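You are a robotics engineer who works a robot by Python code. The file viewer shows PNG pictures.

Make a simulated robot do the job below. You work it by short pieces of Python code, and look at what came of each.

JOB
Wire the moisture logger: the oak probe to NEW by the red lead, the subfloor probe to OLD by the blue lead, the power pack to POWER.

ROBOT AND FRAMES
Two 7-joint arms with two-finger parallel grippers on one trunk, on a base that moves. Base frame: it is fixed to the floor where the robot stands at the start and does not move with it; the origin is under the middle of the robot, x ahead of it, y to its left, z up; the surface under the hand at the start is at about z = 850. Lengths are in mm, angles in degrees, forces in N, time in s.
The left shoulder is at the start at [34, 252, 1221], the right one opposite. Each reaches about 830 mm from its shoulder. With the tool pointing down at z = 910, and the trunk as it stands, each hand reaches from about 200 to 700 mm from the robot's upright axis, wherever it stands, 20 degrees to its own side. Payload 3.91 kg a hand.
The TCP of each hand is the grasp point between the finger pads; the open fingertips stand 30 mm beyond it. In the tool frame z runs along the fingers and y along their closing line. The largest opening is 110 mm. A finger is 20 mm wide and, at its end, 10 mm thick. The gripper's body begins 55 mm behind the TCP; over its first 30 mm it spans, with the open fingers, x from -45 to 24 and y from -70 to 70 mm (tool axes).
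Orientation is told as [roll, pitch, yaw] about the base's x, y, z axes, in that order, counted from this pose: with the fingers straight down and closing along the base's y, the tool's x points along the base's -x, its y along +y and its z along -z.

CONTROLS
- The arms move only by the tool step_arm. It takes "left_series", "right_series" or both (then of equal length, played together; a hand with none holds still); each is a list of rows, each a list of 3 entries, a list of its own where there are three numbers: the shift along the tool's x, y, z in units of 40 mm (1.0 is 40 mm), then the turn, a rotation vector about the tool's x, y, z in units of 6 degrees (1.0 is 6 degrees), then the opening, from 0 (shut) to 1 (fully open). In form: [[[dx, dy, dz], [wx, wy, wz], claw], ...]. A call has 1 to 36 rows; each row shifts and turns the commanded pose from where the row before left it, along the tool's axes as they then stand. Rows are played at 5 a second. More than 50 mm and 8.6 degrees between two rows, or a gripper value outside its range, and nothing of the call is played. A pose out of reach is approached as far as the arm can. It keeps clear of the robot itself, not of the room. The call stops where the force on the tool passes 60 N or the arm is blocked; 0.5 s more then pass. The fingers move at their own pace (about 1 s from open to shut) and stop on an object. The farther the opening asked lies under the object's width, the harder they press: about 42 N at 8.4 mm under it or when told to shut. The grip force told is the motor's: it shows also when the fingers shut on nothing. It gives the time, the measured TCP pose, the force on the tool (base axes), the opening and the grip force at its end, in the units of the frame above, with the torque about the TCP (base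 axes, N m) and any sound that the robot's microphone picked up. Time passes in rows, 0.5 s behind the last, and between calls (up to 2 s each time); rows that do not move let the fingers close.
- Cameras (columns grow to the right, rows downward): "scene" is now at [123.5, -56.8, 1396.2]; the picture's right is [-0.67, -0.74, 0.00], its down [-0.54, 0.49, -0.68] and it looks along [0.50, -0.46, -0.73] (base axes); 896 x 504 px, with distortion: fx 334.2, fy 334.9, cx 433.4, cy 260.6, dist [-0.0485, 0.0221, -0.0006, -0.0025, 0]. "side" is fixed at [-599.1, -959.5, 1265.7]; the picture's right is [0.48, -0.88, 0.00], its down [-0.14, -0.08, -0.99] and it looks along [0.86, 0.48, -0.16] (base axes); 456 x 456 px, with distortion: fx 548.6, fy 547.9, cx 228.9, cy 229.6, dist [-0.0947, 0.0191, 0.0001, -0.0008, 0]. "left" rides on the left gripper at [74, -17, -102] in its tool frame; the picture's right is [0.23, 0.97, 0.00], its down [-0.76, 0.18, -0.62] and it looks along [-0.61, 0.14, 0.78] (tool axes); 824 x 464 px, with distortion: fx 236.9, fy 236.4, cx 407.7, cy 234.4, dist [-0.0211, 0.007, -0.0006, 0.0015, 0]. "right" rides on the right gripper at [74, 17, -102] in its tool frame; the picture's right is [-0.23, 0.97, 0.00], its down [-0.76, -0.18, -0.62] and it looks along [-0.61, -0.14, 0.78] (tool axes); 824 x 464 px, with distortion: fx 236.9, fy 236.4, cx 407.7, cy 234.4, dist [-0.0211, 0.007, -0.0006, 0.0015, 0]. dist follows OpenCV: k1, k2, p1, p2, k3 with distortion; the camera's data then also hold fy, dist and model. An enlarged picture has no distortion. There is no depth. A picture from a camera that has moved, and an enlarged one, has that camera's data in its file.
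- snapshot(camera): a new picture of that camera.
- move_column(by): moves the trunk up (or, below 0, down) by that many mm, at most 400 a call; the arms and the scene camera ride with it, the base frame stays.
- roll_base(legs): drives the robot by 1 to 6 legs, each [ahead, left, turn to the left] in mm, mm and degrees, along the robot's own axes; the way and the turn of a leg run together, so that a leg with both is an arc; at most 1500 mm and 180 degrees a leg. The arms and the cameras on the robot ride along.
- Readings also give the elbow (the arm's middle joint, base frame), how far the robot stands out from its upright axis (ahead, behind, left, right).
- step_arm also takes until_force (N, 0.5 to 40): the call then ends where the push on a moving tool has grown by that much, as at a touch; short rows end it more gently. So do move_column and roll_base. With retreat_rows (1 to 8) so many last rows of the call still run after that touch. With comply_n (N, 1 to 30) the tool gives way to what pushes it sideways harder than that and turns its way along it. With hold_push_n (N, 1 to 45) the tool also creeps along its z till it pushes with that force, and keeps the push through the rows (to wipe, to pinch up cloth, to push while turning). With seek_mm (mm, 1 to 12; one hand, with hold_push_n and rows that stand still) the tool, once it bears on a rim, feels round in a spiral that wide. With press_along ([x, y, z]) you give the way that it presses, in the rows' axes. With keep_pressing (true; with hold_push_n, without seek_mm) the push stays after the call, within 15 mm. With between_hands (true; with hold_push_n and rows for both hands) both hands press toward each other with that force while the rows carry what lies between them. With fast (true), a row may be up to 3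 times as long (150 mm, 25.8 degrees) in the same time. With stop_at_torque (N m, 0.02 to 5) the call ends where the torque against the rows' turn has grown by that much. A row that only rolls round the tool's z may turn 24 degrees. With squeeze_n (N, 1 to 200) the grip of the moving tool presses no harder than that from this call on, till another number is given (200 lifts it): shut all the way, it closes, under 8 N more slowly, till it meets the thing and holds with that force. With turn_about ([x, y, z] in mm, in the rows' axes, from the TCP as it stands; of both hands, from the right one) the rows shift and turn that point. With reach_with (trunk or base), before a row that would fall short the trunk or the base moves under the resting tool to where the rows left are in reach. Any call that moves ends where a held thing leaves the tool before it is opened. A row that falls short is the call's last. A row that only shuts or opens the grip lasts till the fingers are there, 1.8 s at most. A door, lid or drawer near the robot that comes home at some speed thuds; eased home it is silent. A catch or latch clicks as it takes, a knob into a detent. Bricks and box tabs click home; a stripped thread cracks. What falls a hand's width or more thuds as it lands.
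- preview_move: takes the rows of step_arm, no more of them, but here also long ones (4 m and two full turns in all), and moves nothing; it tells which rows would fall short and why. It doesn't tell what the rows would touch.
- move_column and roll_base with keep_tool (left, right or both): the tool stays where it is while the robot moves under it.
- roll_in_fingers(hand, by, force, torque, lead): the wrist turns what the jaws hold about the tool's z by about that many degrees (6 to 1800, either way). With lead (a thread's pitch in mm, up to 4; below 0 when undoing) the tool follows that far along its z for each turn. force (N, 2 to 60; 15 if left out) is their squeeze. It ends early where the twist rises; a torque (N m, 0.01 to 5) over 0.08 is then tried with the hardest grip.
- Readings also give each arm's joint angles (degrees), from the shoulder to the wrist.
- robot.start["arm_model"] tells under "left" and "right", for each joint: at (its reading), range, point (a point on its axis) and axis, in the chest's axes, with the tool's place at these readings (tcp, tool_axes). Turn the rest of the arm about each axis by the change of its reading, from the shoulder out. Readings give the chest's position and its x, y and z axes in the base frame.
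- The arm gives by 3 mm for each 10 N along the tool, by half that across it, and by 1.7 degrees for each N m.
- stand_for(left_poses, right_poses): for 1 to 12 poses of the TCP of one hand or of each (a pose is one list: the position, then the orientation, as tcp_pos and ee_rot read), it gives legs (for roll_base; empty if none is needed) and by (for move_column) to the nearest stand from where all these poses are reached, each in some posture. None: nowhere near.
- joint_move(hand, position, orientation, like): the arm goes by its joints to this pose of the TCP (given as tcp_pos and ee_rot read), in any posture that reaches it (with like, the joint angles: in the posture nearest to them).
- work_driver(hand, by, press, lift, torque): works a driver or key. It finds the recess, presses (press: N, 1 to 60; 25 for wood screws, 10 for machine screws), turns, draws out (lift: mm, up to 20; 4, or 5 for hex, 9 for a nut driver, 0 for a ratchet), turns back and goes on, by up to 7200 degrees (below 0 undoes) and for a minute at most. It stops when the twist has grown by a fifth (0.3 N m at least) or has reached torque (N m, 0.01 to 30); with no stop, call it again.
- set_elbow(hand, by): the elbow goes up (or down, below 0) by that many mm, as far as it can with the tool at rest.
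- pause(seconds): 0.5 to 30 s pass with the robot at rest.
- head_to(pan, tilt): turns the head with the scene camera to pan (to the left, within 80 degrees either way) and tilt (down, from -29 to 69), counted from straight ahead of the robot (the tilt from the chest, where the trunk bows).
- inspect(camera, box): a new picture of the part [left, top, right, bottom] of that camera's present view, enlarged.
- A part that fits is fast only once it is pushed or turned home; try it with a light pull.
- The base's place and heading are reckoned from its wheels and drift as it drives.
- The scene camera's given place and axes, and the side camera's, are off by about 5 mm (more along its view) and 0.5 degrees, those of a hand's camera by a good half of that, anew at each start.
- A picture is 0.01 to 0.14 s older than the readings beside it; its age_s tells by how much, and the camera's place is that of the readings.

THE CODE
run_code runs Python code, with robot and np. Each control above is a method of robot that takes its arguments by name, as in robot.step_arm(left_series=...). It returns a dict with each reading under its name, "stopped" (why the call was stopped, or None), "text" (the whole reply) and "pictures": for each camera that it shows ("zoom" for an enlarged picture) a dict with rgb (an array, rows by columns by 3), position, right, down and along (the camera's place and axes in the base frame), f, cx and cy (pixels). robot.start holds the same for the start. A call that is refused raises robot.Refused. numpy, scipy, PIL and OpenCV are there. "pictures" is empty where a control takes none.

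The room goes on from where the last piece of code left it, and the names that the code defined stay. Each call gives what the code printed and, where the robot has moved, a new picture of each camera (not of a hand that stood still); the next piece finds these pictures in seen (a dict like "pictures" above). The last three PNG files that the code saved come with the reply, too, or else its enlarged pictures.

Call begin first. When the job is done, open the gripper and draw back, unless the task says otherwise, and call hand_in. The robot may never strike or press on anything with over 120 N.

Request:
begin()

```text
The code runs in /workdir/runs/start0.
time: 0.0
left_tcp_pos: [429.5, -57.2, 1265.5]
left_ee_rot: [0.0, -0.1, 0.1]
left_contact_force: [0.2, -0.2, -0.2]
left_torque: [0.0, -0.01, 0.01]
left_width: 110.0
left_finger_force: 0.1
left_joint angles: [150.1, -1.7, -109.5, 72.1, -42.3, 87.9, -114.9]
left_elbow: [280.0, 214.7, 1443.0]
right_tcp_pos: [294.6, -316.3, 1248.3]
right_ee_rot: [0.0, -0.1, 0.0]
right_contact_force: [0.9, 0.0, -0.5]
right_torque: [0.01, -0.01, -0.02]
right_width: 109.9
right_finger_force: 0.0
right_joint angles: [14.5, 123.3, 31.0, 125.9, -47.0, 90.4, -134.0]
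right_elbow: [65.0, -520.1, 1416.4]
trunk travel left (down, up): [-475.0, 40.0]
robot x, y, heading: [-3.8, 1.4, -0.0]
stands out: [478.0, 280.0, 313.0, 602.0]
chest position: [14.1, 0.1, 1226.0]
chest axes: [[0.96, 0.0, -0.28], [0.0, 1.0, 0.0], [0.28, 0.0, 0.96]]
head pan, tilt: [-42.4, 46.9]
at 0 s; pictures: scene, right, left, side
```

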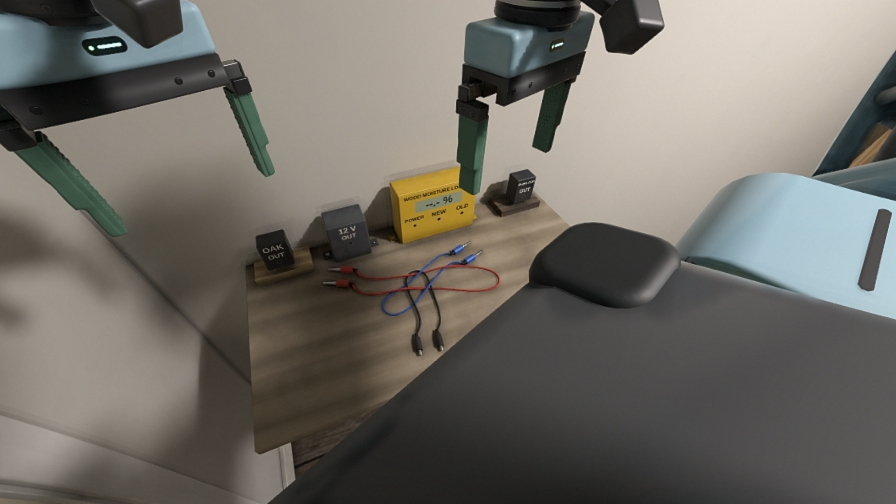

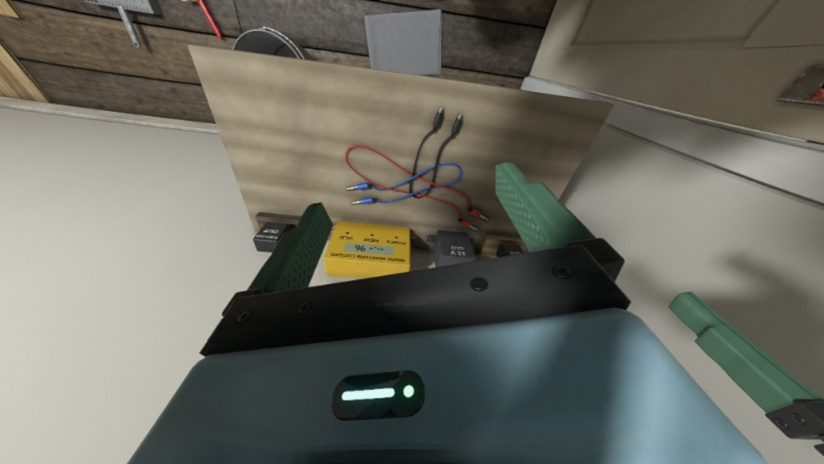

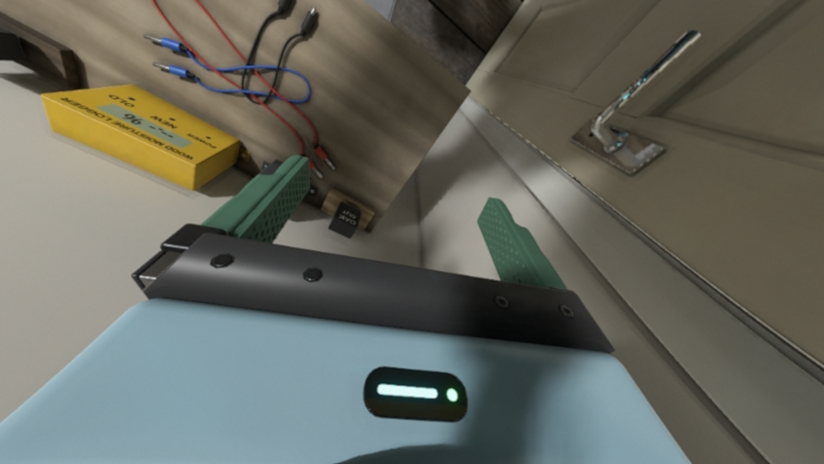

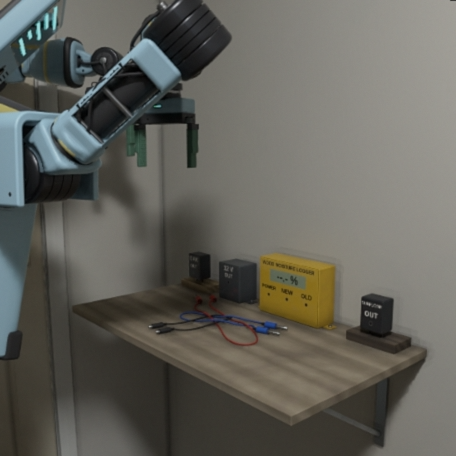

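```python
import pprint
s=robot.start
print(s.keys())
pprint.pprint(s['arm_model'])
for k,v in s['pictures'].items():
    print(k,{a:b for a,b in v.items() if a!='rgb'})
r=robot.inspect(camera='scene',box=[230,150,560,370])
print({a:b for a,b in r['pictures']['zoom'].items() if a!='rgb'})
r2=robot.inspect(camera='side',box=[130,230,430,400])
r3=robot.inspect(camera='right',box=[230,80,560,290])
```

```text
dict_keys(['stopped', 'text', 'time', 'left_tcp_pos', 'left_ee_rot', 'left_contact_force', 'left_torque', 'left_width', 'left_finger_force', 'left_joint angles', 'left_elbow', 'right_tcp_pos', 'right_ee_rot', 'right_contact_force', 'right_torque', 'right_width', 'right_finger_force', 'right_joint angles', 'right_elbow', 'trunk travel left (down, up)', 'robot x, y, heading', 'stands out', 'chest position', 'chest axes', 'head pan, tilt', 'pictures', 'arm_model'])
{'left': {'at': [150.14, -1.71, -109.51, 72.1, -42.31, 87.93, -114.91],
          'axis': [[0.0, -1.0, 0.0],
                   [-0.8672, 0.0, 0.498],
                   [-0.4977, 0.0299, -0.8668],
                   [0.8224, 0.3339, -0.4607],
                   [-0.4153, 0.9057, -0.0849],
                   [0.87, 0.4227, 0.254],
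                   [-0.2807, 0.001, 0.9598]],
          'point': [[20.0, 182.0, 0.0],
                    [20.0, 252.0, 0.0],
                    [69.7, 249.0, 86.5],
                    [193.9, 213.8, 282.8],
                    [246.4, 132.6, 317.6],
                    [333.2, -56.6, 335.3],
                    [348.6, -56.7, 282.5]],
          'range': [[-66.0, 170.0],
                    [-23.0, 147.0],
                    [-147.0, 147.0],
                    [2.0, 144.0],
                    [-164.0, 164.0],
                    [-115.0, 115.0],
                    [-172.0, 172.0]],
          'slides': [False, False, False, False, False, False, False],
          'tcp': [386.5, -56.8, 153.0],
          'tool_axes': [[-0.9598, -0.0016, -0.2807],
                        [-0.0012, 1.0, -0.0014],
                        [0.2807, -0.001, -0.9598]]},
 'right': {'at': [14.54, 123.27, 31.03, 125.9, -47.01, 90.37, -133.99],
           'axis': [[0.0, -1.0, 0.0],
                    [-0.968, 0.0, -0.251],
                    [-0.1377, -0.8361, 0.531],
                    [-0.6788, 0.47, 0.5642],
                    [0.665, 0.7193, 0.2009],
                    [-0.6906, 0.6947, -0.2011],
                    [0.28, 0.0004, -0.96]],
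           'point': [[20.0, -182.0, 0.0],
                     [20.0, -252.0, 0.0],
                     [6.3, -335.5, 53.0],
                     [-4.2, -521.8, 195.7],
                     [70.5, -466.4, 239.4],
                     [209.5, -316.2, 281.4],
                     [224.9, -316.1, 228.6]],
           'range': [[-66.0, 170.0],
                     [-23.0, 147.0],
                     [-147.0, 147.0],
                     [2.0, 144.0],
                     [-164.0, 164.0],
                     [-115.0, 115.0],
                     [-172.0, 172.0]],
           'slides': [False, False, False, False, False, False, False],
           'tcp': [262.7, -316.1, 99.0],
           'tool_axes': [[-0.96, 0.0002, -0.28],
                         [0.0001, 1.0, 0.0004],
                         [0.28, 0.0004, -0.96]]}}
scene {'position': array([ 123.5,  -56.8, 1396.2]), 'right': array([-0.6742, -0.7385,  0.    ]), 'down': array([-0.5395,  0.4925, -0.6829]), 'along': array([ 0.5043, -0.4604, -0.7305]), 'f': 334.2, 'cx': 433.4, 'cy': 260.6, 'fy': 334.9, 'dist': array([-0.0485,  0.0221, -0.0006, -0.0025,  0.    ]), 'model': 'radial', 'age_s': 0.023}
right {'position': array([ 222.2, -299.9, 1351.2]), 'right': array([0.2266, 0.974 , 0.0011]), 'down': array([ 0.7611, -0.1777,  0.6238]), 'along': array([ 0.6078, -0.1406, -0.7816]), 'f': 236.9, 'cx': 407.7, 'cy': 234.4, 'fy': 236.4, 'dist': array([-0.0211,  0.007 , -0.0006,  0.0015,  0.    ]), 'model': 'radial', 'age_s': 0.023}
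left {'position': array([ 355.6,  -73.4, 1368.3]), 'right': array([-2.273e-01,  9.739e-01, -2.000e-04]), 'down': array([0.7603, 0.1774, 0.625 ]), 'along': array([ 0.6087,  0.1419, -0.7806]), 'f': 236.9, 'cx': 407.7, 'cy': 234.4, 'fy': 236.4, 'dist': array([-0.0211,  0.007 , -0.0006,  0.0015,  0.    ]), 'model': 'radial', 'age_s': 0.027}
side {'position': array([-599.1, -959.5, 1265.7]), 'right': array([ 0.4824, -0.8759,  0.    ]), 'down': array([-0.1422, -0.0783, -0.9867]), 'along': array([ 0.8643,  0.476 , -0.1624]), 'f': 548.6, 'cx': 228.9, 'cy': 229.6, 'fy': 547.9, 'dist': array([-0.0947,  0.0191,  0.0001, -0.0008,  0.    ]), 'model': 'radial', 'age_s': 0.027}
{'position': array([ 123.5,  -56.8, 1396.2]), 'right': array([-0.6742, -0.7385,  0.    ]), 'down': array([-0.5395,  0.4925, -0.6829]), 'along': array([ 0.5043, -0.4604, -0.7305]), 'f': 757.9, 'cx': 536.1, 'cy': 253.7, 'age_s': 0.023}
at 0 s; pictures: 002_zoom.png, 003_zoom.png, 004_zoom.png
```

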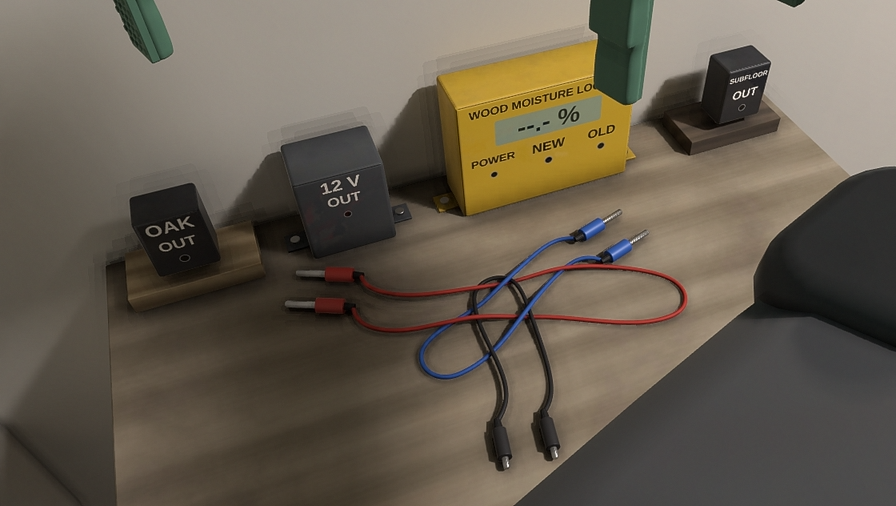

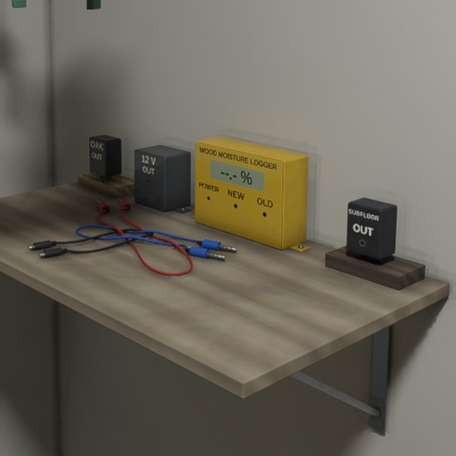

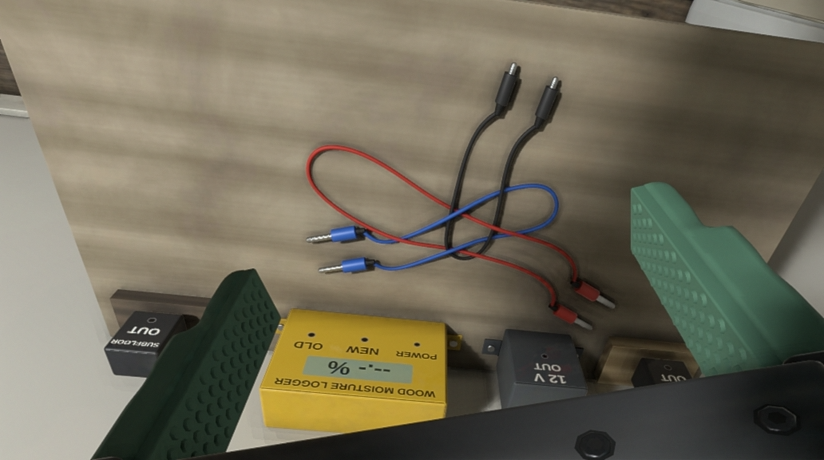

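```python
import cv2
from scipy.spatial.transform import Rotation as Rot
from PIL import Image
np.set_printoptions(precision=1,suppress=True)
def ray(p,u,v):
    fy=p.get('fy',p['f'])
    if 'dist' in p:
        K=np.array([[p['f'],0,p['cx']],[0,fy,p['cy']],[0,0,1]])
        x,y=cv2.undistortPoints(np.array([[[u,v]]],float),K,np.array(p['dist'],float))[0,0]
    else:
        x,y=(u-p['cx'])/p['f'],(v-p['cy'])/fy
    d=np.array(p['right'])*x+np.array(p['down'])*y+np.array(p['along'])
    return np.array(p['position'],float),d/np.linalg.norm(d)
def onz(p,u,v,z):
    o,d=ray(p,u,v); return o+d*(z-o[2])/d[2]
def onplane(p,u,v,p0,n):
    o,d=ray(p,u,v); return o+d*np.dot(np.array(p0)-o,n)/np.dot(d,n)
def tri(*obs):
    A=np.zeros((3,3));b=np.zeros(3);rs=[]
    for p,u,v in obs:
        o,d=ray(p,u,v);M=np.eye(3)-np.outer(d,d);A+=M;b+=M@o;rs.append((o,M))
    X=np.linalg.solve(A,b)
    return X,np.array([np.linalg.norm(M@(X-o)) for o,M in rs])
def proj(p,X):
    X=np.array(X,float)-p['position']
    c=np.array([X@p['right'],X@p['down'],X@p['along']])
    fy=p.get('fy',p['f'])
    if 'dist' in p:
        K=np.array([[p['f'],0,p['cx']],[0,fy,p['cy']],[0,0,1]])
        return cv2.projectPoints(c.reshape(1,3),np.zeros(3),np.zeros(3),K,np.array(p['dist'],float))[0][0,0]
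    return np.array([c[0]/c[2]*p['f']+p['cx'],c[1]/c[2]*fy+p['cy']])
zs=r['pictures']['zoom'];zd=r2['pictures']['zoom'];zr=r3['pictures']['zoom']
print('POWER',tri((zs,494,174),(zd,209,198),(zr,417,344)))
print('NEW',tri((zs,548,159.5),(zd,235.5,206),(zr,364.5,339.5)))
print('OLD',tri((zs,601,145.5),(zd,264.5,214),(zr,311.5,334.5)))
print('SUB',tri((zs,741.5,107),(zd,362,243),(zr,152,320)))
print('12V',tri((zs,348,213.5),(zd,148,180),(zr,544.5,356)))
print('OAK',tri((zs,184.5,258),(zd,97,166)))
print('blk tips',tri((zs,506,468),(zr,556.5,78)),tri((zs,555,459),(zr,515,64)))
print('red tips',tri((zs,297,273),(zr,592,327)),tri((zs,286,304),(zr,614,305)))
print('blue tips',tri((zs,621,211),(zr,319,270)),tri((zs,647,232),(zr,306,240)))
S=s['pictures']
print('corner',tri((S['scene'],256,453),(S['right'],613,104),(S['side'],72,306)))
print('corner',tri((S['right'],188,45),(S['side'],293,417)))
print('corner',onz(S['side'],427,348,850),onz(S['scene'],246,264,850))
```

```text
POWER (array([ 583.9, -416.8,  890.7]), array([1.9, 3.2, 4.2]))
NEW (array([ 563.4, -473.2,  890.7]), array([1.3, 2.5, 3.1]))
OLD (array([ 542.3, -530. ,  891.2]), array([1.2, 2.8, 3.1]))
SUB (array([ 483. , -695.3,  890.8]), array([0.3, 2. , 2.1]))
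12V (array([ 633.4, -274.8,  892.4]), array([2.7, 3.3, 5.1]))
OAK (array([ 686.4, -136.8,  889.6]), array([1.1, 1.1]))
blk tips (array([ 341.9, -224.8,  864.2]), array([0.4, 0.4])) (array([ 323.2, -258.3,  861.9]), array([0.5, 0.5]))
red tips (array([ 621.2, -208.5,  868.2]), array([0.9, 0.9])) (array([ 595.2, -182.1,  867.6]), array([0.7, 0.7]))
blue tips (array([ 478.8, -498.8,  860.4]), array([0.2, 0.2])) (array([ 444. , -501. ,  854.2]), array([0.5, 0.5]))
corner (array([394.4,  56.9, 843.2]), array([2.7, 6.8, 4.6]))
corner (array([ 133.8, -666.6,  839.8]), array([3.1, 3.1]))
corner [ 508.1 -809.6  850. ] [775.2 -84.5 850. ]
at 0 s; pictures: none, as the robot has not moved
```

```python
ims=[]
for pan,tilt in [(0,45),(45,45),(-75,50)]:
    q=robot.head_to(pan=pan,tilt=tilt)
    if 'scene' in q['pictures']: p=q['pictures']['scene']
    else: p=robot.snapshot(camera='scene')['pictures']['scene']
    Image.fromarray(p['rgb']).save(f'look_{pan}.png'); ims.append(p)
q=robot.head_to(pan=-30,tilt=45)
print(q['text'])
```

```text
time: 6.9
left_tcp_pos: [429.5, -57.2, 1265.5]
left_ee_rot: [0.0, -0.1, 0.1]
left_contact_force: [1.0, -0.2, 0.4]
left_torque: [0.01, 0.0, 0.03]
left_width: 110.0
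left_finger_force: 0.0
left_joint angles: [150.1, -1.7, -109.5, 72.1, -42.3, 87.9, -114.9]
left_elbow: [280.0, 214.7, 1443.0]
right_tcp_pos: [294.6, -316.3, 1248.3]
right_ee_rot: [0.0, -0.1, 0.0]
right_contact_force: [-0.6, 0.2, 0.4]
right_torque: [0.0, 0.04, 0.01]
right_width: 109.9
right_finger_force: 0.0
right_joint angles: [14.5, 123.3, 31.0, 125.9, -47.0, 90.4, -134.0]
right_elbow: [65.0, -520.1, 1416.4]
trunk travel left (down, up): [-475.0, 40.0]
robot x, y, heading: [-3.8, 1.4, -0.0]
stands out: [478.0, 280.0, 313.0, 602.0]
chest position: [14.1, 0.1, 1226.0]
chest axes: [[0.96, 0.0, -0.28], [0.0, 1.0, 0.0], [0.28, 0.0, 0.96]]
head pan, tilt: [-30.0, 45.0]
at 7 s; pictures: scene, side, look_0.png, look_45.png, look_-75.png
```

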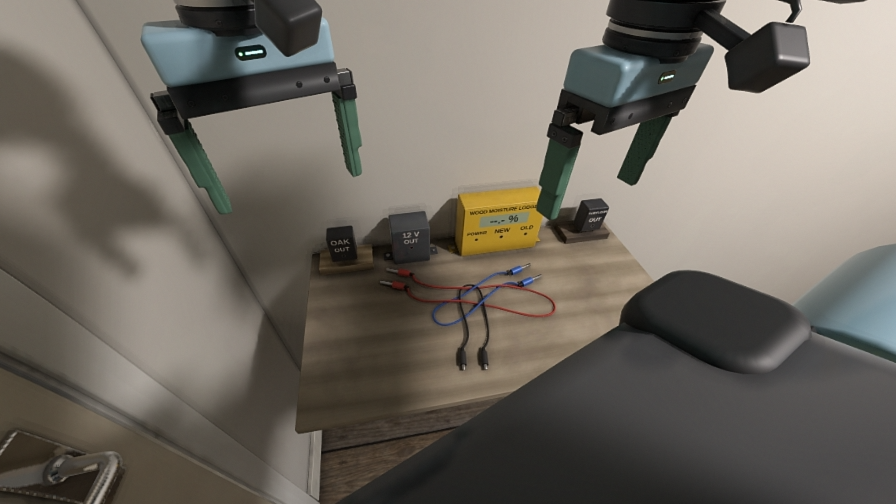

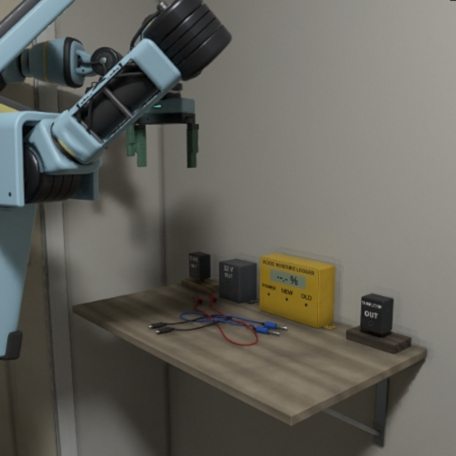

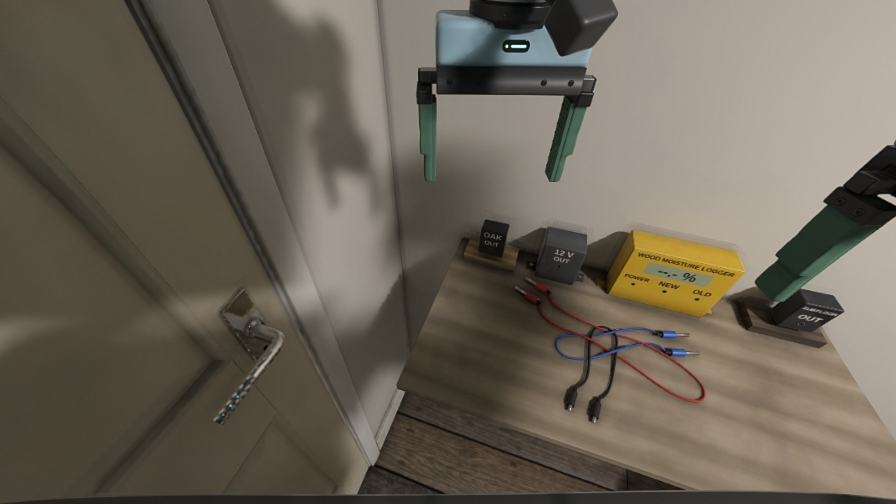

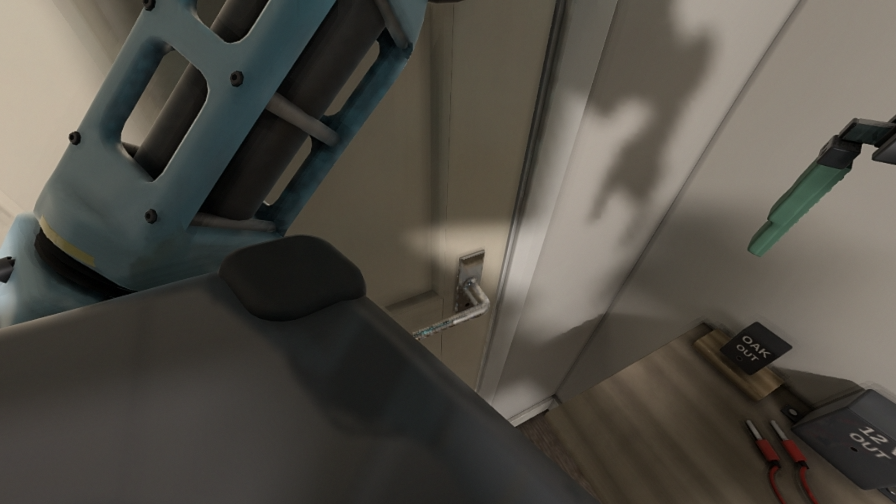

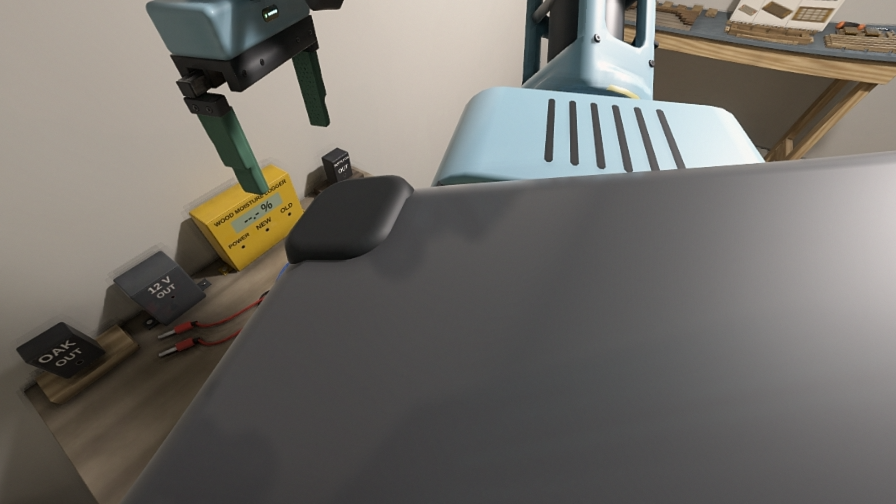

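```python
a=np.radians(-20);N=np.array([np.cos(a),np.sin(a),0]);T=np.array([-np.sin(a),np.cos(a),0]);Z=np.array([0,0,1.])
def nt(X): X=np.array(X);return np.array([X@N,X@T,X[2]])
def fromnt(n,t,z): return n*N+t*T+z*Z
for nm,(u,v) in dict(bucketL=(235,45),bucketT=(262,27),bucketR=(303,58),sq1=(365,15),sq2=(441,10),sq3=(441,74),pencil=(220,38),ruler=(137,47),ruler2=(157,12),doorfoot=(530,75),plank=(48,102)).items():
    X=onz(S['right'],u,v,0);print(nm,X,nt(X))
X,e=tri((ims[0],220,420),(S['left'],697,35));print('handle tip',X,nt(X),e)
X,e=tri((ims[0],278,338),(S['left'],597,128),(ims[1],484,305));print('handle elbow',X,nt(X),e)
X,e=tri((ims[0],244,288),(ims[1],485,250));print('plate',X,nt(X),e)
for nm,o in dict(logTL=((zs,455,107),(zd,195,143),(zr,447,402)),logTR=((zd,285,160),(zr,261,389)),logBL=((zs,466,215),(zd,195,222),(zr,443,322)),logTLback=((zs,437,75),(zr,443,422))).items():
    X,e=tri(*o);print(nm,nt(X),e)
```

```text
bucketL [   33.6 -1053.7     0. ] [ 392.  -978.7    0. ]
bucketT [   7.8 -898.6    0. ] [ 314.7 -841.7    0. ]
bucketR [ 148.2 -778.1    0. ] [ 405.3 -680.5    0. ]
sq1 [  75.  -450.9    0. ] [ 224.7 -398.     0. ]
sq2 [ 133.  -136.2    0. ] [171.5 -82.5   0. ]
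sq3 [ 356.1 -167.8    0. ] [392.1 -35.9   0. ]
pencil [   -2.9 -1102.6     0. ] [  374.4 -1037.1     0. ]
ruler [  -60.5 -1490.6     0. ] [  453.  -1421.4     0. ]
ruler2 [ -133.7 -1301.1     0. ] [  319.3 -1268.4     0. ]
doorfoot [455.3 245.8   0. ] [343.8 386.7   0. ]
plank [   19.7 -2130.9     0. ] [  747.4 -1995.7     0. ]
handle tip [ 274.5  228.2 1032.7] [ 179.9  308.3 1032.7] [1.7 1.7]
handle elbow [ 384.4  212.1 1011.3] [ 288.7  330.8 1011.3] [5.2 2.3 5.3]
plate [ 474.9  289.  1011.9] [ 347.4  434.  1011.9] [0.3 0.3]
logTL [ 692.9 -157.8  978.8] [3.3 1.9 4.7]
logTR [ 696.5 -345.   980.3] [3.1 3.1]
logBL [ 692.  -160.   842.7] [1.5 2.3 3.7]
logTLback [ 703.4 -153.7 1003.6] [7.2 7.2]
at 7 s; pictures: none, as the robot has not moved
```

```python
R0=np.diag([-1.,1,-1])
def R_of(rpy): return Rot.from_euler('xyz',rpy,degrees=True).as_matrix()@R0
def rpy_of(R): return Rot.from_matrix(R@R0.T).as_euler('xyz',degrees=True)
def Rtool(psi,th,roll=0):  # psi: yaw relative to shelf normal; th: lean of fingers forward
    return R_of([roll,-th,psi-20])
last={'r':q}
def upd(q):
    last['r']=q; return q
def pose(h='right'):
    q=last['r']; return np.array(q[h+'_tcp_pos'],float),R_of(q[h+'_ee_rot'])
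def mkrows(p0,Ra,p1,Rb,claw,step=30,astep=6,rv=None,n=None):
    if rv is None: rv=Rot.from_matrix(Rb@Ra.T).as_rotvec()
    if n is None: n=max(1,int(np.ceil(np.linalg.norm(p1-p0)/step)),int(np.ceil(np.degrees(np.linalg.norm(rv))/astep)))
    rows=[];R=Ra
    for i in range(n):
        d=R.T@((p1-p0)/n)/40; w=np.degrees(R.T@rv/n)/6
        rows.append([d.tolist(),w.tolist(),float(claw)])
        R=Rot.from_rotvec(rv/n).as_matrix()@R
    return rows
claw={'right':1.0,'left':1.0}
def show(q,h='right'):
    p=np.array(q[h+'_tcp_pos']);F=np.array(q[h+'_contact_force'])
    print('t',q['time'],'stop',q['stopped'],'| ntz',nt(p),'rot',q[h+'_ee_rot'],'F(ntz)',nt(F),'w',q[h+'_width'],'g',q[h+'_finger_force'],'\n   q',q[h+'_joint angles'],'elbow',nt(q[h+'_elbow']))
    extra=[l for l in q['text'].split('\n') if not any(l.startswith(k) for k in ('time','left_','right_','trunk','robot x','stands','chest','head'))]
    if extra: print('   ',extra)
def go(p1,Rb=None,h='right',step=30,astep=6,c=None,quiet=False,**kw):
    p0,Ra=pose(h)
    if Rb is None: Rb=Ra
    if c is not None: claw[h]=c
    rows=mkrows(p0,Ra,np.array(p1,float),Rb,claw[h],step,astep)
    while rows:
        q=upd(robot.step_arm(**{h+'_series':rows[:36]},**kw));rows=rows[36:]
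        if q['stopped']:break
    if not quiet or q['stopped']: show(q,h)
    return q
def prev(wps,h='right'):
    p0,Ra=pose(h);rows=[]
    for p1,Rb in wps:
        rows+=mkrows(p0,Ra,p1,Rb,claw[h],150,25);p0,Ra=p1,Rb
    q=robot.preview_move(**{h+'_series':rows});print(len(rows),q['text']);return q
W0=(fromnt(480,-200,1040),Rtool(0,0))
prev([W0])
prev([W0,(fromnt(620,0,950),Rtool(75,25)),(fromnt(620,0,880),Rtool(75,25)),(fromnt(600,106,920),Rtool(0,25)),(fromnt(670,106,915),Rtool(0,25))])
prev([W0,(fromnt(600,-280,950),Rtool(-70,25)),(fromnt(600,-280,880),Rtool(-70,25)),(fromnt(600,-488,920),Rtool(0,25)),(fromnt(670,-488,915),Rtool(0,25))])
prev([W0,(fromnt(480,-100,1000),Rtool(-90,10)),(fromnt(430,-100,950),Rtool(-180,25)),(fromnt(430,-100,880),Rtool(-180,25))])
```

```text
2 every row is in reach
11 right hand would fall short: row 6, 7, 8, 9, 10, 11 (row 6: joint 1, 7 at its end (1 is at the shoulder); short by 50.0 mm and 15.0 degrees; another posture of the arm reaches the last pose; with reach_with the robot looks for a place from which the rows are in reach)
10 every row is in reach
11 every row is in reach
at 7 s; pictures: scene, side
```

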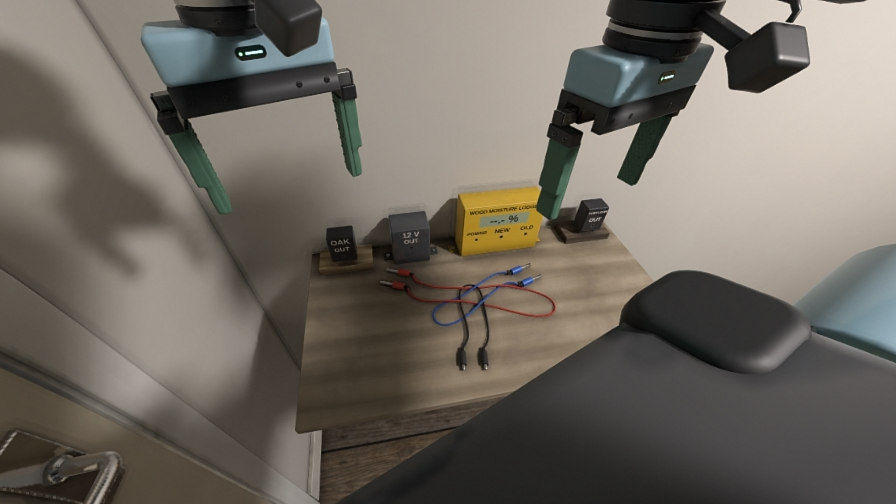

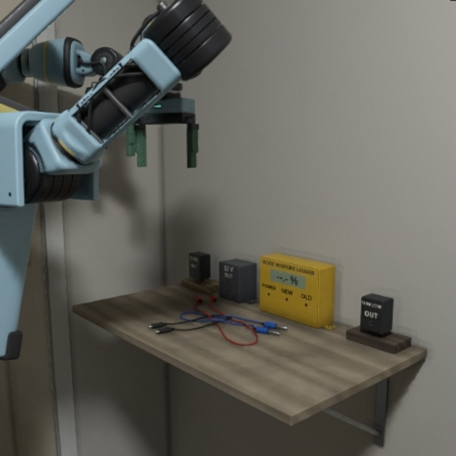

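```python
q=go(fromnt(500,-170,1040),Rtool(0,0))
V1=q['pictures']['right']
def zoom(box,cam='right',name=None):
    p=robot.inspect(camera=cam,box=[int(b) for b in box])['pictures']['zoom']
    if name: Image.fromarray(p['rgb']).save(name)
    return p
def zoomat(X,w=140,cam='right',name=None,pic=None):
    if pic is None: pic=robot.snapshot(camera=cam)['pictures'][cam]
    H,W=pic['rgb'].shape[:2]
    u,v=proj(pic,X);h=w*H/W
    l=min(max(0,u-w/2),W-w);t=min(max(0,v-h/2),H-h)
    return zoom([l,t,l+w,t+h],cam,name)
z1=zoom([250,40,570,220],name='a.png')
```

```text
t 9.0 stop None | ntz [ 501.7 -172.2 1037.4] rot [-0.2, 0.2, -20.0] F(ntz) [-1.1  0.  -0.1] w 109.9 g 0.1 
   q [-22.2, 131.8, 23.4, 117.0, -68.3, 57.6, -116.9] elbow [ 352.9 -394.1 1387.6]
    ["right joints allow a turn about the tool's z of: [300.0, -60.0]"]
Traceback (most recent call last):
  File "code6", line 3, in <module>
    V1=q['pictures']['right']
       ~~~~~~~~~~~~~^^^^^^^^^
KeyError: 'right'
at 9 s; pictures: scene, right, side
```

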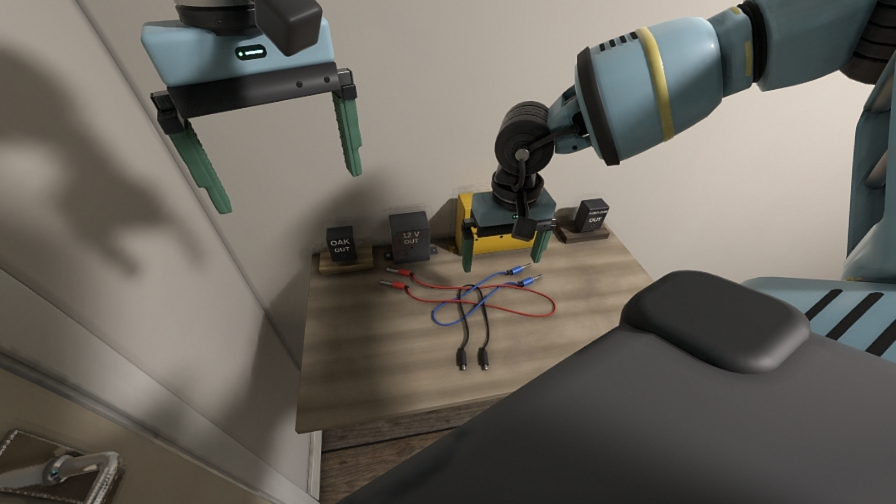

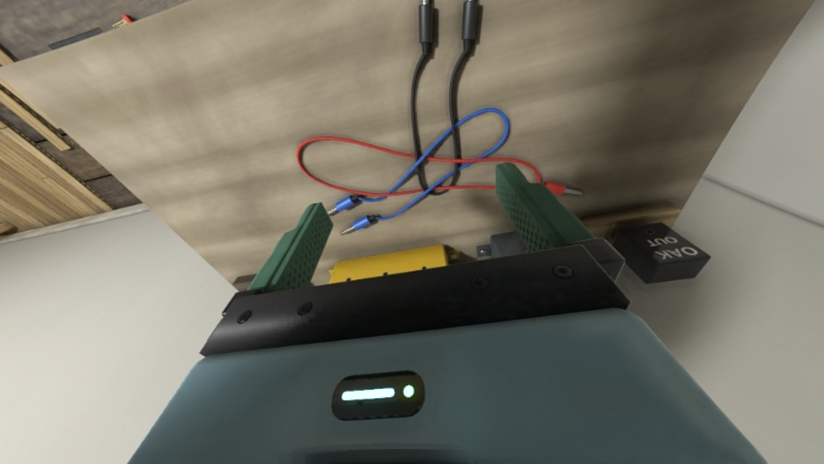

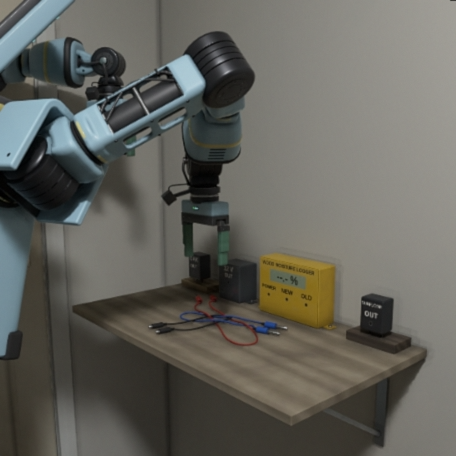

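```python
def snap(cam='right'):
    q=upd(robot.snapshot(camera=cam)) if False else robot.snapshot(camera=cam)
    return q['pictures'][cam]
def zoom(box,cam='right',name=None):
    p=robot.inspect(camera=cam,box=[int(b) for b in box])['pictures']['zoom']
    if name: Image.fromarray(p['rgb']).save(name)
    return p
def zoomat(X,w=140,cam='right',name=None,pic=None):
    if pic is None: pic=snap(cam)
    H,W=pic['rgb'].shape[:2]
    u,v=proj(pic,X);h=w*H/W
    l=min(max(0,u-w/2),W-w);t=min(max(0,v-h/2),H-h)
    return zoom([l,t,l+w,t+h],cam,name)
V1=seen['right']
q=upd(robot.pause(seconds=0.5));show(q)
z1=zoom([280,70,600,250],name='a.png')
z2=zoom([370,110,510,200],name='b.png')
z3=zoom([310,170,450,250],name='c.png')
```

```text
t 9.5 stop None | ntz [ 501.2 -172.4 1037.7] rot [-0.1, 0.1, -20.0] F(ntz) [ 0.1 -0.2  0.5] w 109.9 g 0.1 
   q [-22.1, 131.8, 23.4, 117.2, -68.4, 57.5, -116.9] elbow [ 353.3 -395.  1386.3]
at 9 s; pictures: scene, side, a.png, b.png, c.png
```

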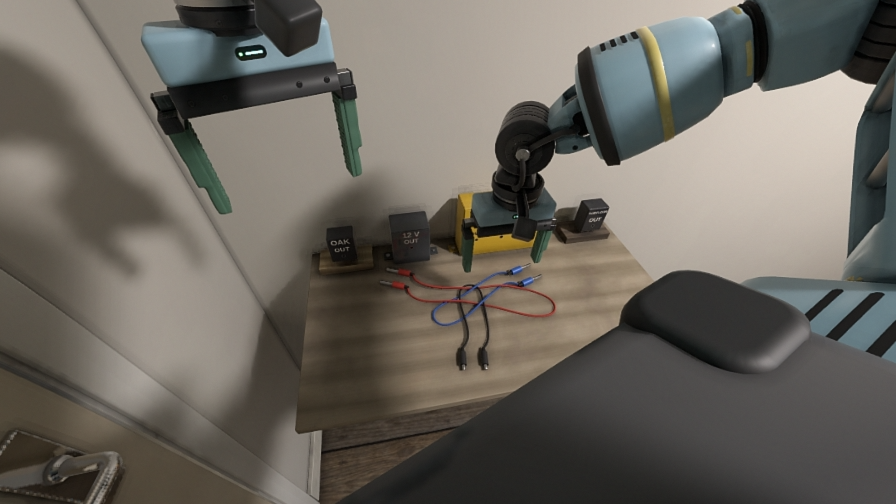

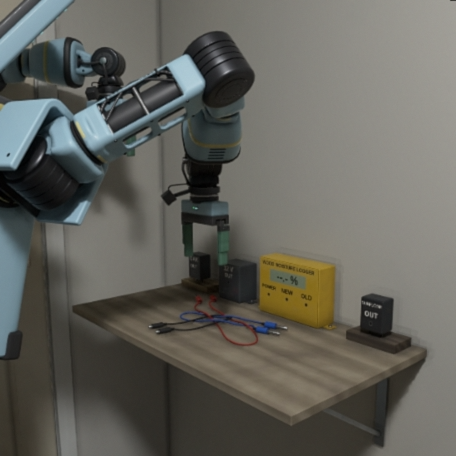

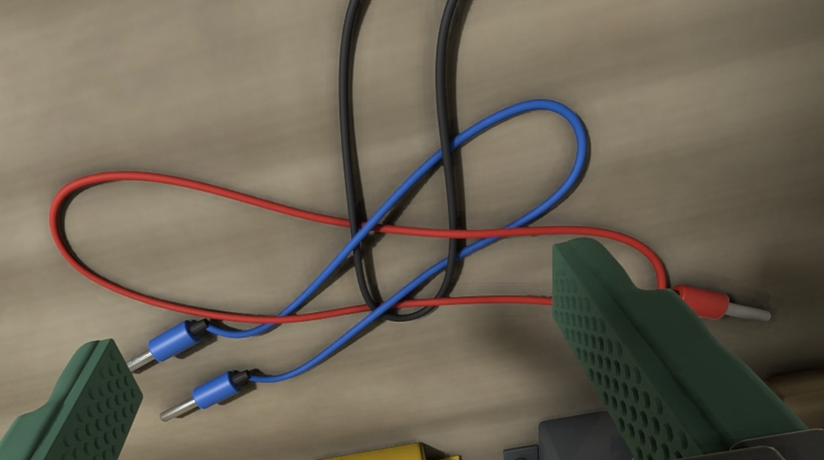

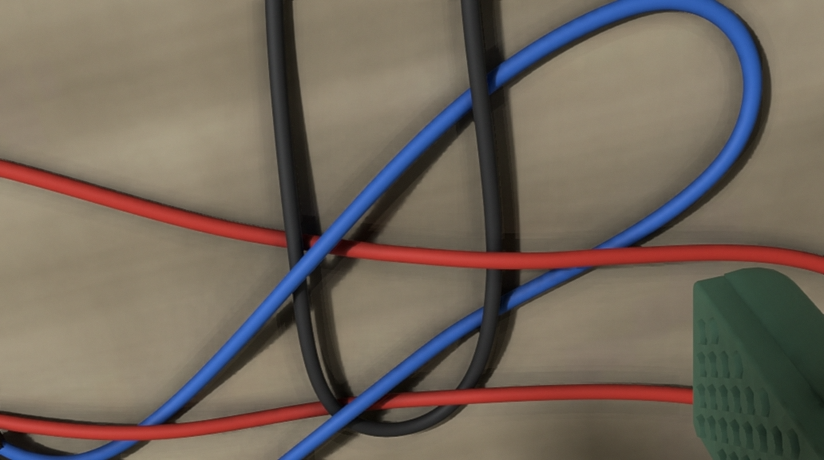

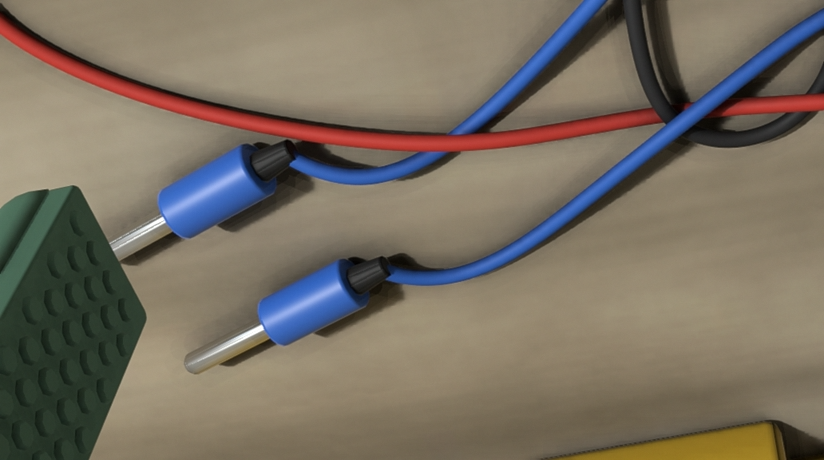

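```python
from scipy.optimize import least_squares
AM=s['arm_model']
def fk(qd,h='right',chest=None):
    m=AM[h];qq=last['r'] if chest is None else chest
    C=np.array(qq['chest axes']).T;U,_,Vt=np.linalg.svd(C);C=U@Vt;c=np.array(qq['chest position'])
    R=np.eye(3);t=np.zeros(3);pts=[]
    for i in range(7):
        ax=np.array(m['axis'][i]);ax/=np.linalg.norm(ax);pt=np.array(m['point'][i])
        pts.append(c+C@(R@pt+t))
        Ri=Rot.from_rotvec(ax*np.radians(qd[i]-m['at'][i])).as_matrix()
        t=t+R@(pt-Ri@pt);R=R@Ri
    return c+C@(R@np.array(m['tcp'])+t),C@R@np.array(m['tool_axes']).T,np.array(pts)
p,R,pts=fk(q['right_joint angles']);print(p,q['right_tcp_pos'],rpy_of(R),q['chest position'],q['chest axes'])
rng=np.array(AM['right']['range'])
def ik(p,R,q0,h='right',w=0.02):
    def f(x):
        pp,RR,_=fk(x,h)
        return np.r_[pp-p,np.degrees(Rot.from_matrix(RR@R.T).as_rotvec())*3,w*(x-q0)]
    o=least_squares(f,np.clip(q0,rng[:,0]+3.1,rng[:,1]-3.1),bounds=(rng[:,0]+3,rng[:,1]-3))
    return o.x,np.linalg.norm(o.fun[:6])
red=[(665,285),(655,255),(620,236),(560,231),(500,233),(450,233),(380,228),(345,222),(260,202),(180,181),(120,175),(75,185),(55,215),(65,255),(110,287),(180,310),(280,319),(370,306),(440,301),(550,299)]
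blue=[(210,327),(245,334),(285,315),(358,242),(410,182),(448,150),(500,115),(540,104),(575,120),(582,160),(555,200),(510,230),(455,255),(392,303),(330,352),(290,375),(250,378)]
for nm,c in (('red',red),('blue',blue)):
    P=np.array([nt(onz(z1,u,v,852)) for u,v in c]);print(nm,np.linalg.norm(np.diff(P,axis=0),axis=1).sum());print(P[:,:2].round().tolist())
print('R1',nt(onz(z1,680,296,857)),nt(onz(z1,728,307,857)),nt(onz(z1,770,316,857)))
print('B2',nt(onz(z3,352,285,857)),nt(onz(z3,268,328,857)),nt(onz(z3,186,364,857)))
print('R2',nt(onz(zs,352,274,857)),nt(onz(zs,297,273,857)),'R1',nt(onz(zs,343,305,857)),nt(onz(zs,286,304,857)))
```

```text
[ 410.2 -331.7 1037.9] [412.0, -333.4, 1037.7] [ -0.1   0.  -19.9] [14.2, 0.1, 1226.0] [[0.96, 0.0, -0.2801], [0.0, 1.0, 0.0], [0.2801, 0.0, 0.96]]
red 610.3716248333061
[[602.0, -18.0], [584.0, -24.0], [569.0, -42.0], [560.0, -71.0], [554.0, -100.0], [549.0, -124.0], [539.0, -157.0], [532.0, -173.0], [513.0, -210.0], [495.0, -244.0], [486.0, -270.0], [486.0, -293.0], [496.0, -309.0], [516.0, -315.0], [537.0, -300.0], [558.0, -270.0], [576.0, -219.0], [579.0, -170.0], [585.0, -133.0], [597.0, -76.0]]
blue 447.68164385728073
[[572.0, -258.0], [580.0, -240.0], [574.0, -216.0], [543.0, -169.0], [520.0, -139.0], [510.0, -121.0], [501.0, -97.0], [500.0, -80.0], [510.0, -65.0], [528.0, -61.0], [544.0, -73.0], [554.0, -95.0], [561.0, -122.0], [580.0, -158.0], [602.0, -197.0], [612.0, -223.0], [609.0, -247.0]]
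R1 [607.3 -11.7 857. ] [619.7  13.7 857. ] [630.4  36.3 857. ]
B2 [ 606.8 -255.2  857. ] [ 614.8 -281.   857. ] [ 621.2 -306.8  857. ]
R2 [643.7 -31.4 857. ] [664.9  16.7 857. ] R1 [609.4 -15.1 857. ] [630.5  32.9 857. ]
at 9 s; pictures: none, as the robot has not moved
```

```python
rs=np.random.RandomState(0)
def sols(p,R,n=40):
    out=[]
    for i in range(n):
        q0=rng[:,0]+rs.rand(7)*(rng[:,1]-rng[:,0])
        x,e=ik(p,R,q0,w=0.005)
        if e<1.5:
            m=np.min(np.minimum(x-rng[:,0],rng[:,1]-x));out.append((m,x,nt(fk(x)[2][3])))
    out.sort(key=lambda a:-a[0]);return out
for nm,p,R in [('R1',fromnt(608,-10,877),Rtool(64,25)),('OAK',fromnt(665,106,910),Rtool(0,25)),('NEW',fromnt(665,-252,910),Rtool(0,25)),('SUB',fromnt(665,-488,910),Rtool(0,25)),('B',fromnt(605,-255,877),Rtool(-75,25)),('K',fromnt(440,-100,877),Rtool(-180,25))]:
    print(nm)
    for m,x,el in sols(p,R,25)[:7]: print('  ',round(m),x,el)
```

```text
R1
   50 [ 68.1  40.2 -61.4  86.7  64.  -65.   -5.3] [ 392.8 -332.4 1064. ]
   43 [ 60.3  35.9 -48.1  86.7  57.6 -72.   -9.5] [ 376.3 -319.5 1031.1]
   38 [ 55.5  31.7 -38.8  86.7  52.4 -77.1 -13.3] [ 363.1 -304.8 1008.1]
   36 [ 53.9  29.8 -35.4  86.7  50.3 -79.1 -14.8] [ 357.8 -298.   999.8]
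   36 [ 53.8  29.7 -35.2  86.7  50.2 -79.2 -14.9] [ 357.6 -297.7  999.4]
   24 [ 46.4  14.1 -12.7  86.7  32.9 -91.4 -28.7] [ 319.8 -231.3  954.4]
   16 [ 45.8  -5.    9.4  86.7  10.4 -99.1 -47.9] [ 287.3 -137.9  946.1]
OAK
   35 [ 86.4  12.2 -77.8  57.9  46.3 -75.8  68. ] [ 426.8 -157.2 1113.6]
   27 [ 71.5   3.7 -42.6  57.9  16.6 -85.5  52.1] [ 387.1 -128.6 1048.2]
   26 [ 106.5    9.  -120.8   57.9  -99.6   56.4 -101.4] [ 439.4 -136.3 1206.5]
   24 [ 69.2   1.  -35.7  57.9  10.2 -86.4  48.3] [ 377.  -118.1 1039.1]
   9 [ 63.6 -13.6  -6.3  57.9 -17.9 -85.3  31.6] [ 331.8  -60.9 1023.6]
   5 [ 63.4 -18.2   2.4  57.9 -26.1 -83.4  26.9] [ 319.9  -42.5 1027.1]
   3 [ 115.2    1.1 -144.    57.9  -77.4   43.8 -101.9] [ 426.4 -100.7 1248. ]
NEW
   52 [ 92.1  66.1 -94.8  92.   61.6 -56.8  56.7] [ 364.8 -446.1 1178.2]
   51 [ 73.6  65.  -70.   92.   56.6 -63.9  51.9] [ 353.3 -447.9 1139.5]
   48 [ 66.2  63.5 -59.6  92.   54.2 -67.1  49.5] [ 348.1 -446.1 1121.7]
   30 [  49.7   55.5  -33.2   92.1 -134.4   76.6 -138.9] [ 332.4 -429.1 1065.5]
   28 [ 41.   40.9 -10.3  92.   32.3 -87.2  27.9] [ 316.2 -380.8 1001.2]
   25 [ 40.1  35.2  -3.7  92.   26.8 -90.3  22.5] [ 312.1 -356.9  982.7]
   23 [ 40.   31.5   0.2  92.   23.2 -92.   18.8] [ 310.1 -340.3  972.6]
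SUB
   62 [ 41.9  77.5 -35.3  71.9  77.1 -53.3  11.2] [ 284.3 -506.3 1150.6]
   62 [ 41.6  77.4 -34.9  71.9  77.  -53.4  11.2] [ 284.2 -506.3 1150.2]
   61 [ 39.7  76.8 -32.   71.9  76.1 -54.2  10.9] [ 283.4 -505.8 1146.5]
   36 [ 31.4  50.5  15.8  71.9  43.7 -79.   -4.6] [ 283.8 -443.8 1029.8]
   32 [ 77.3  13.4  81.2  71.9 -36.3 -83.1 -62.1] [ 416.5 -229.5 1071.1]
   28 [ 69.7  15.2  71.9  71.9 -26.1 -87.3 -55. ] [ 398.7 -245.1 1040.9]
   24 [ 57.8  20.6  57.2  71.9  -8.6 -91.4 -42.2] [ 365.8 -284.6 1004.7]
B
   30 [  93.6   55.2 -101.5   88.8   64.   -85.2  135.2] [ 400.4 -395.2 1167.7]
   26 [ 87.1  55.6 -92.2  88.8  60.3 -88.7 133.4] [ 394.2 -398.8 1149.7]
   22 [ 78.2  55.2 -79.2  88.8  55.1 -93.4 130.4] [ 385.3 -400.9 1124.8]
   18 [ 71.   54.  -68.6  88.8  50.3 -97.1 127.6] [ 377.4 -399.9 1103.5]
   17 [ 69.3  53.6 -66.1  88.8  49.2 -98.  126.8] [ 375.4 -399.3 1098.3]
   11 [  59.1   49.6  -49.7   88.8   40.3 -103.7  121. ] [ 361.4 -390.5 1062.5]
   11 [ 115.6   47.5 -136.2   88.8 -101.1   69.3  -39.3] [ 422.6 -360.5 1238.1]
K
   32 [ 86.3  50.4 -92.9 100.7 -82.4  83.1  68.2] [ 406.1 -372.6 1138.6]
   32 [  86.    50.3  -92.6  100.6   97.5  -83.3 -111.8] [ 405.9 -372.6 1137.8]
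   26 [  77.4   50.   -80.9  100.6   93.   -89.2 -111.3] [ 395.1 -375.4 1110.5]
   17 [  65.9   47.7  -65.   100.6   86.5  -97.7 -111.3] [ 378.  -372.9 1071.9]
   3 [  50.9   39.7  -42.4  100.6   74.8 -112.  -113.8] [ 345.8 -351.8 1011.6]
   3 [ -63.   140.    43.   100.6  120.4  -58.9 -120.6] [ 436.7 -320.1 1248.8]
   3 [-58.8 144.   35.7 100.7 -53.3  54.3  55.7] [ 439.3 -301.3 1268.9]
at 9 s; pictures: none, as the robot has not moved
```

```python
Pf=fromnt(430,-330,1120)
q=go(Pf,Rtool(0,10))
qa=np.array(q['right_joint angles'])
qb,e=ik(Pf,Rtool(0,25),np.array([80,60,-80,110,55,-50,55.]));print(qb,e)
for f in np.linspace(0,1,9):
    p,R,pts=fk(qa+(qb-qa)*f);print(nt(p),'wrist',nt(pts[5]),'elbow',nt(pts[3]),np.round(R[:,2],2).tolist())
```

```text
t 11.3 stop None | ntz [ 427.  -328.5 1118.4] rot [0.3, -9.8, -19.9] F(ntz) [-0.3 -1.1  0.1] w 109.9 g 0.0 
   q [47.4, 121.5, -29.7, 133.5, -73.9, 68.5, -133.4] elbow [ 163.3 -518.  1369.4]
    ["right joints allow a turn about the tool's z of: [320.0, -40.0]"]
[ 94.4 110.7 -63.1 141.   86.4 -81.3  52.4] 5.45189115139747
[ 429.6 -327.7 1120.6] wrist [ 396.8 -328.7 1307.7] elbow [ 162.5 -519.1 1372. ] [0.16, -0.05, -0.98]
[ 430.2 -244.9 1144.2] wrist [ 389.6 -334.8 1306.6] elbow [ 153.7 -527.2 1357.5] [0.36, 0.37, -0.85]
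[ 448.  -193.8 1201. ] wrist [ 383.1 -339.1 1304.9] elbow [ 147.  -534.3 1342.3] [0.58, 0.6, -0.55]
[ 480.6 -188.  1260.7] wrist [ 377.2 -341.7 1302.8] elbow [ 142.2 -540.4 1326.7] [0.79, 0.57, -0.22]
[ 517.3 -220.5 1293. ] wrist [ 372.1 -342.7 1300.6] elbow [ 139.5 -545.4 1311. ] [0.94, 0.34, -0.04]
[ 542.3 -269.5 1282.4] wrist [ 367.5 -342.3 1298.6] elbow [ 138.7 -549.5 1295.5] [1.0, 0.05, -0.09]
[ 540.4 -310.9 1234. ] wrist [ 363.5 -340.4 1296.8] elbow [ 139.8 -552.5 1280.5] [0.93, -0.17, -0.33]
[ 503.  -330.7 1170.8] wrist [ 359.9 -337.3 1295.5] elbow [ 142.6 -554.6 1266.3] [0.72, -0.22, -0.66]
[ 433.2 -331.5 1121. ] wrist [ 356.6 -333.1 1294.9] elbow [ 147.  -555.9 1253. ] [0.38, -0.13, -0.92]
at 11 s; pictures: scene, right, side
```

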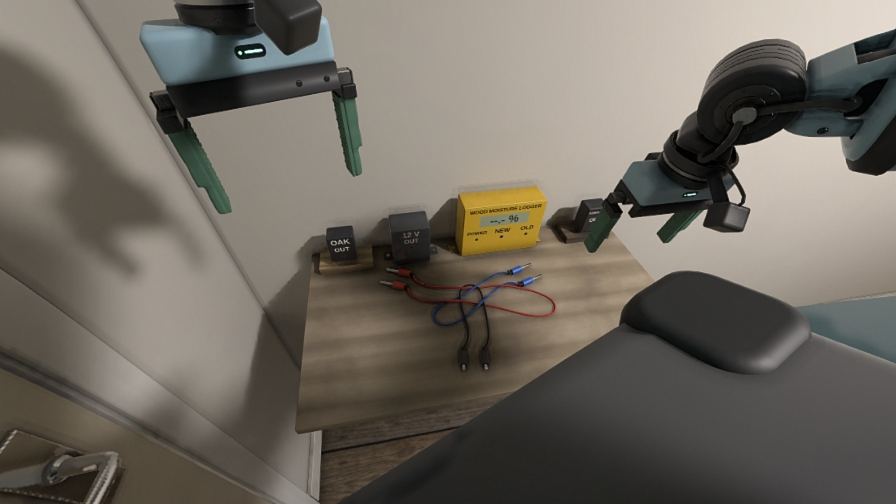

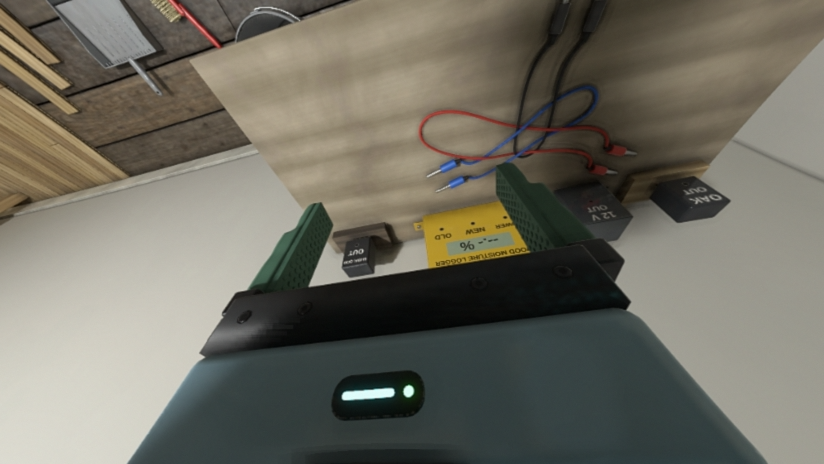

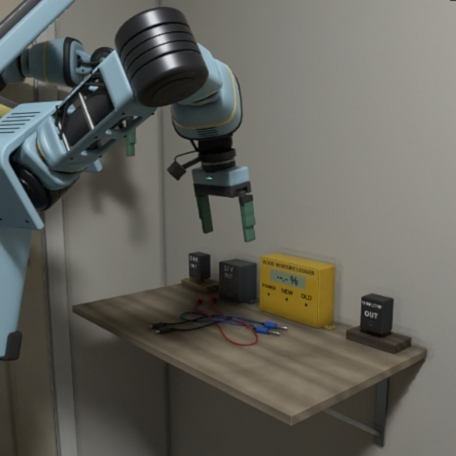

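```python
V2=seen['right']
Pg=fromnt(490,-300,1060);Rg=Rtool(0,20)
qb,e=ik(Pg,Rg,np.array([85,75,-75,120,65,-65,55.]));print(qb,e)
q=upd(robot.joint_move(hand='right',position=Pg.tolist(),orientation=rpy_of(Rg).tolist(),like=qb.tolist()));show(q)
```

```text
[ 89.2  96.  -70.1 132.2  76.4 -79.9  57.8] 0.00296608288581881
t 16.2 stop None | ntz [ 489.4 -300.4 1060.1] rot [0.3, -20.1, -20.3] F(ntz) [ 0.3 -0.8  0.4] w 109.9 g 0.0 
   q [76.8, 97.2, -57.3, 132.3, 77.7, -78.4, 58.0] elbow [ 229.3 -537.5 1238.9]
at 16 s; pictures: scene, right, side
```

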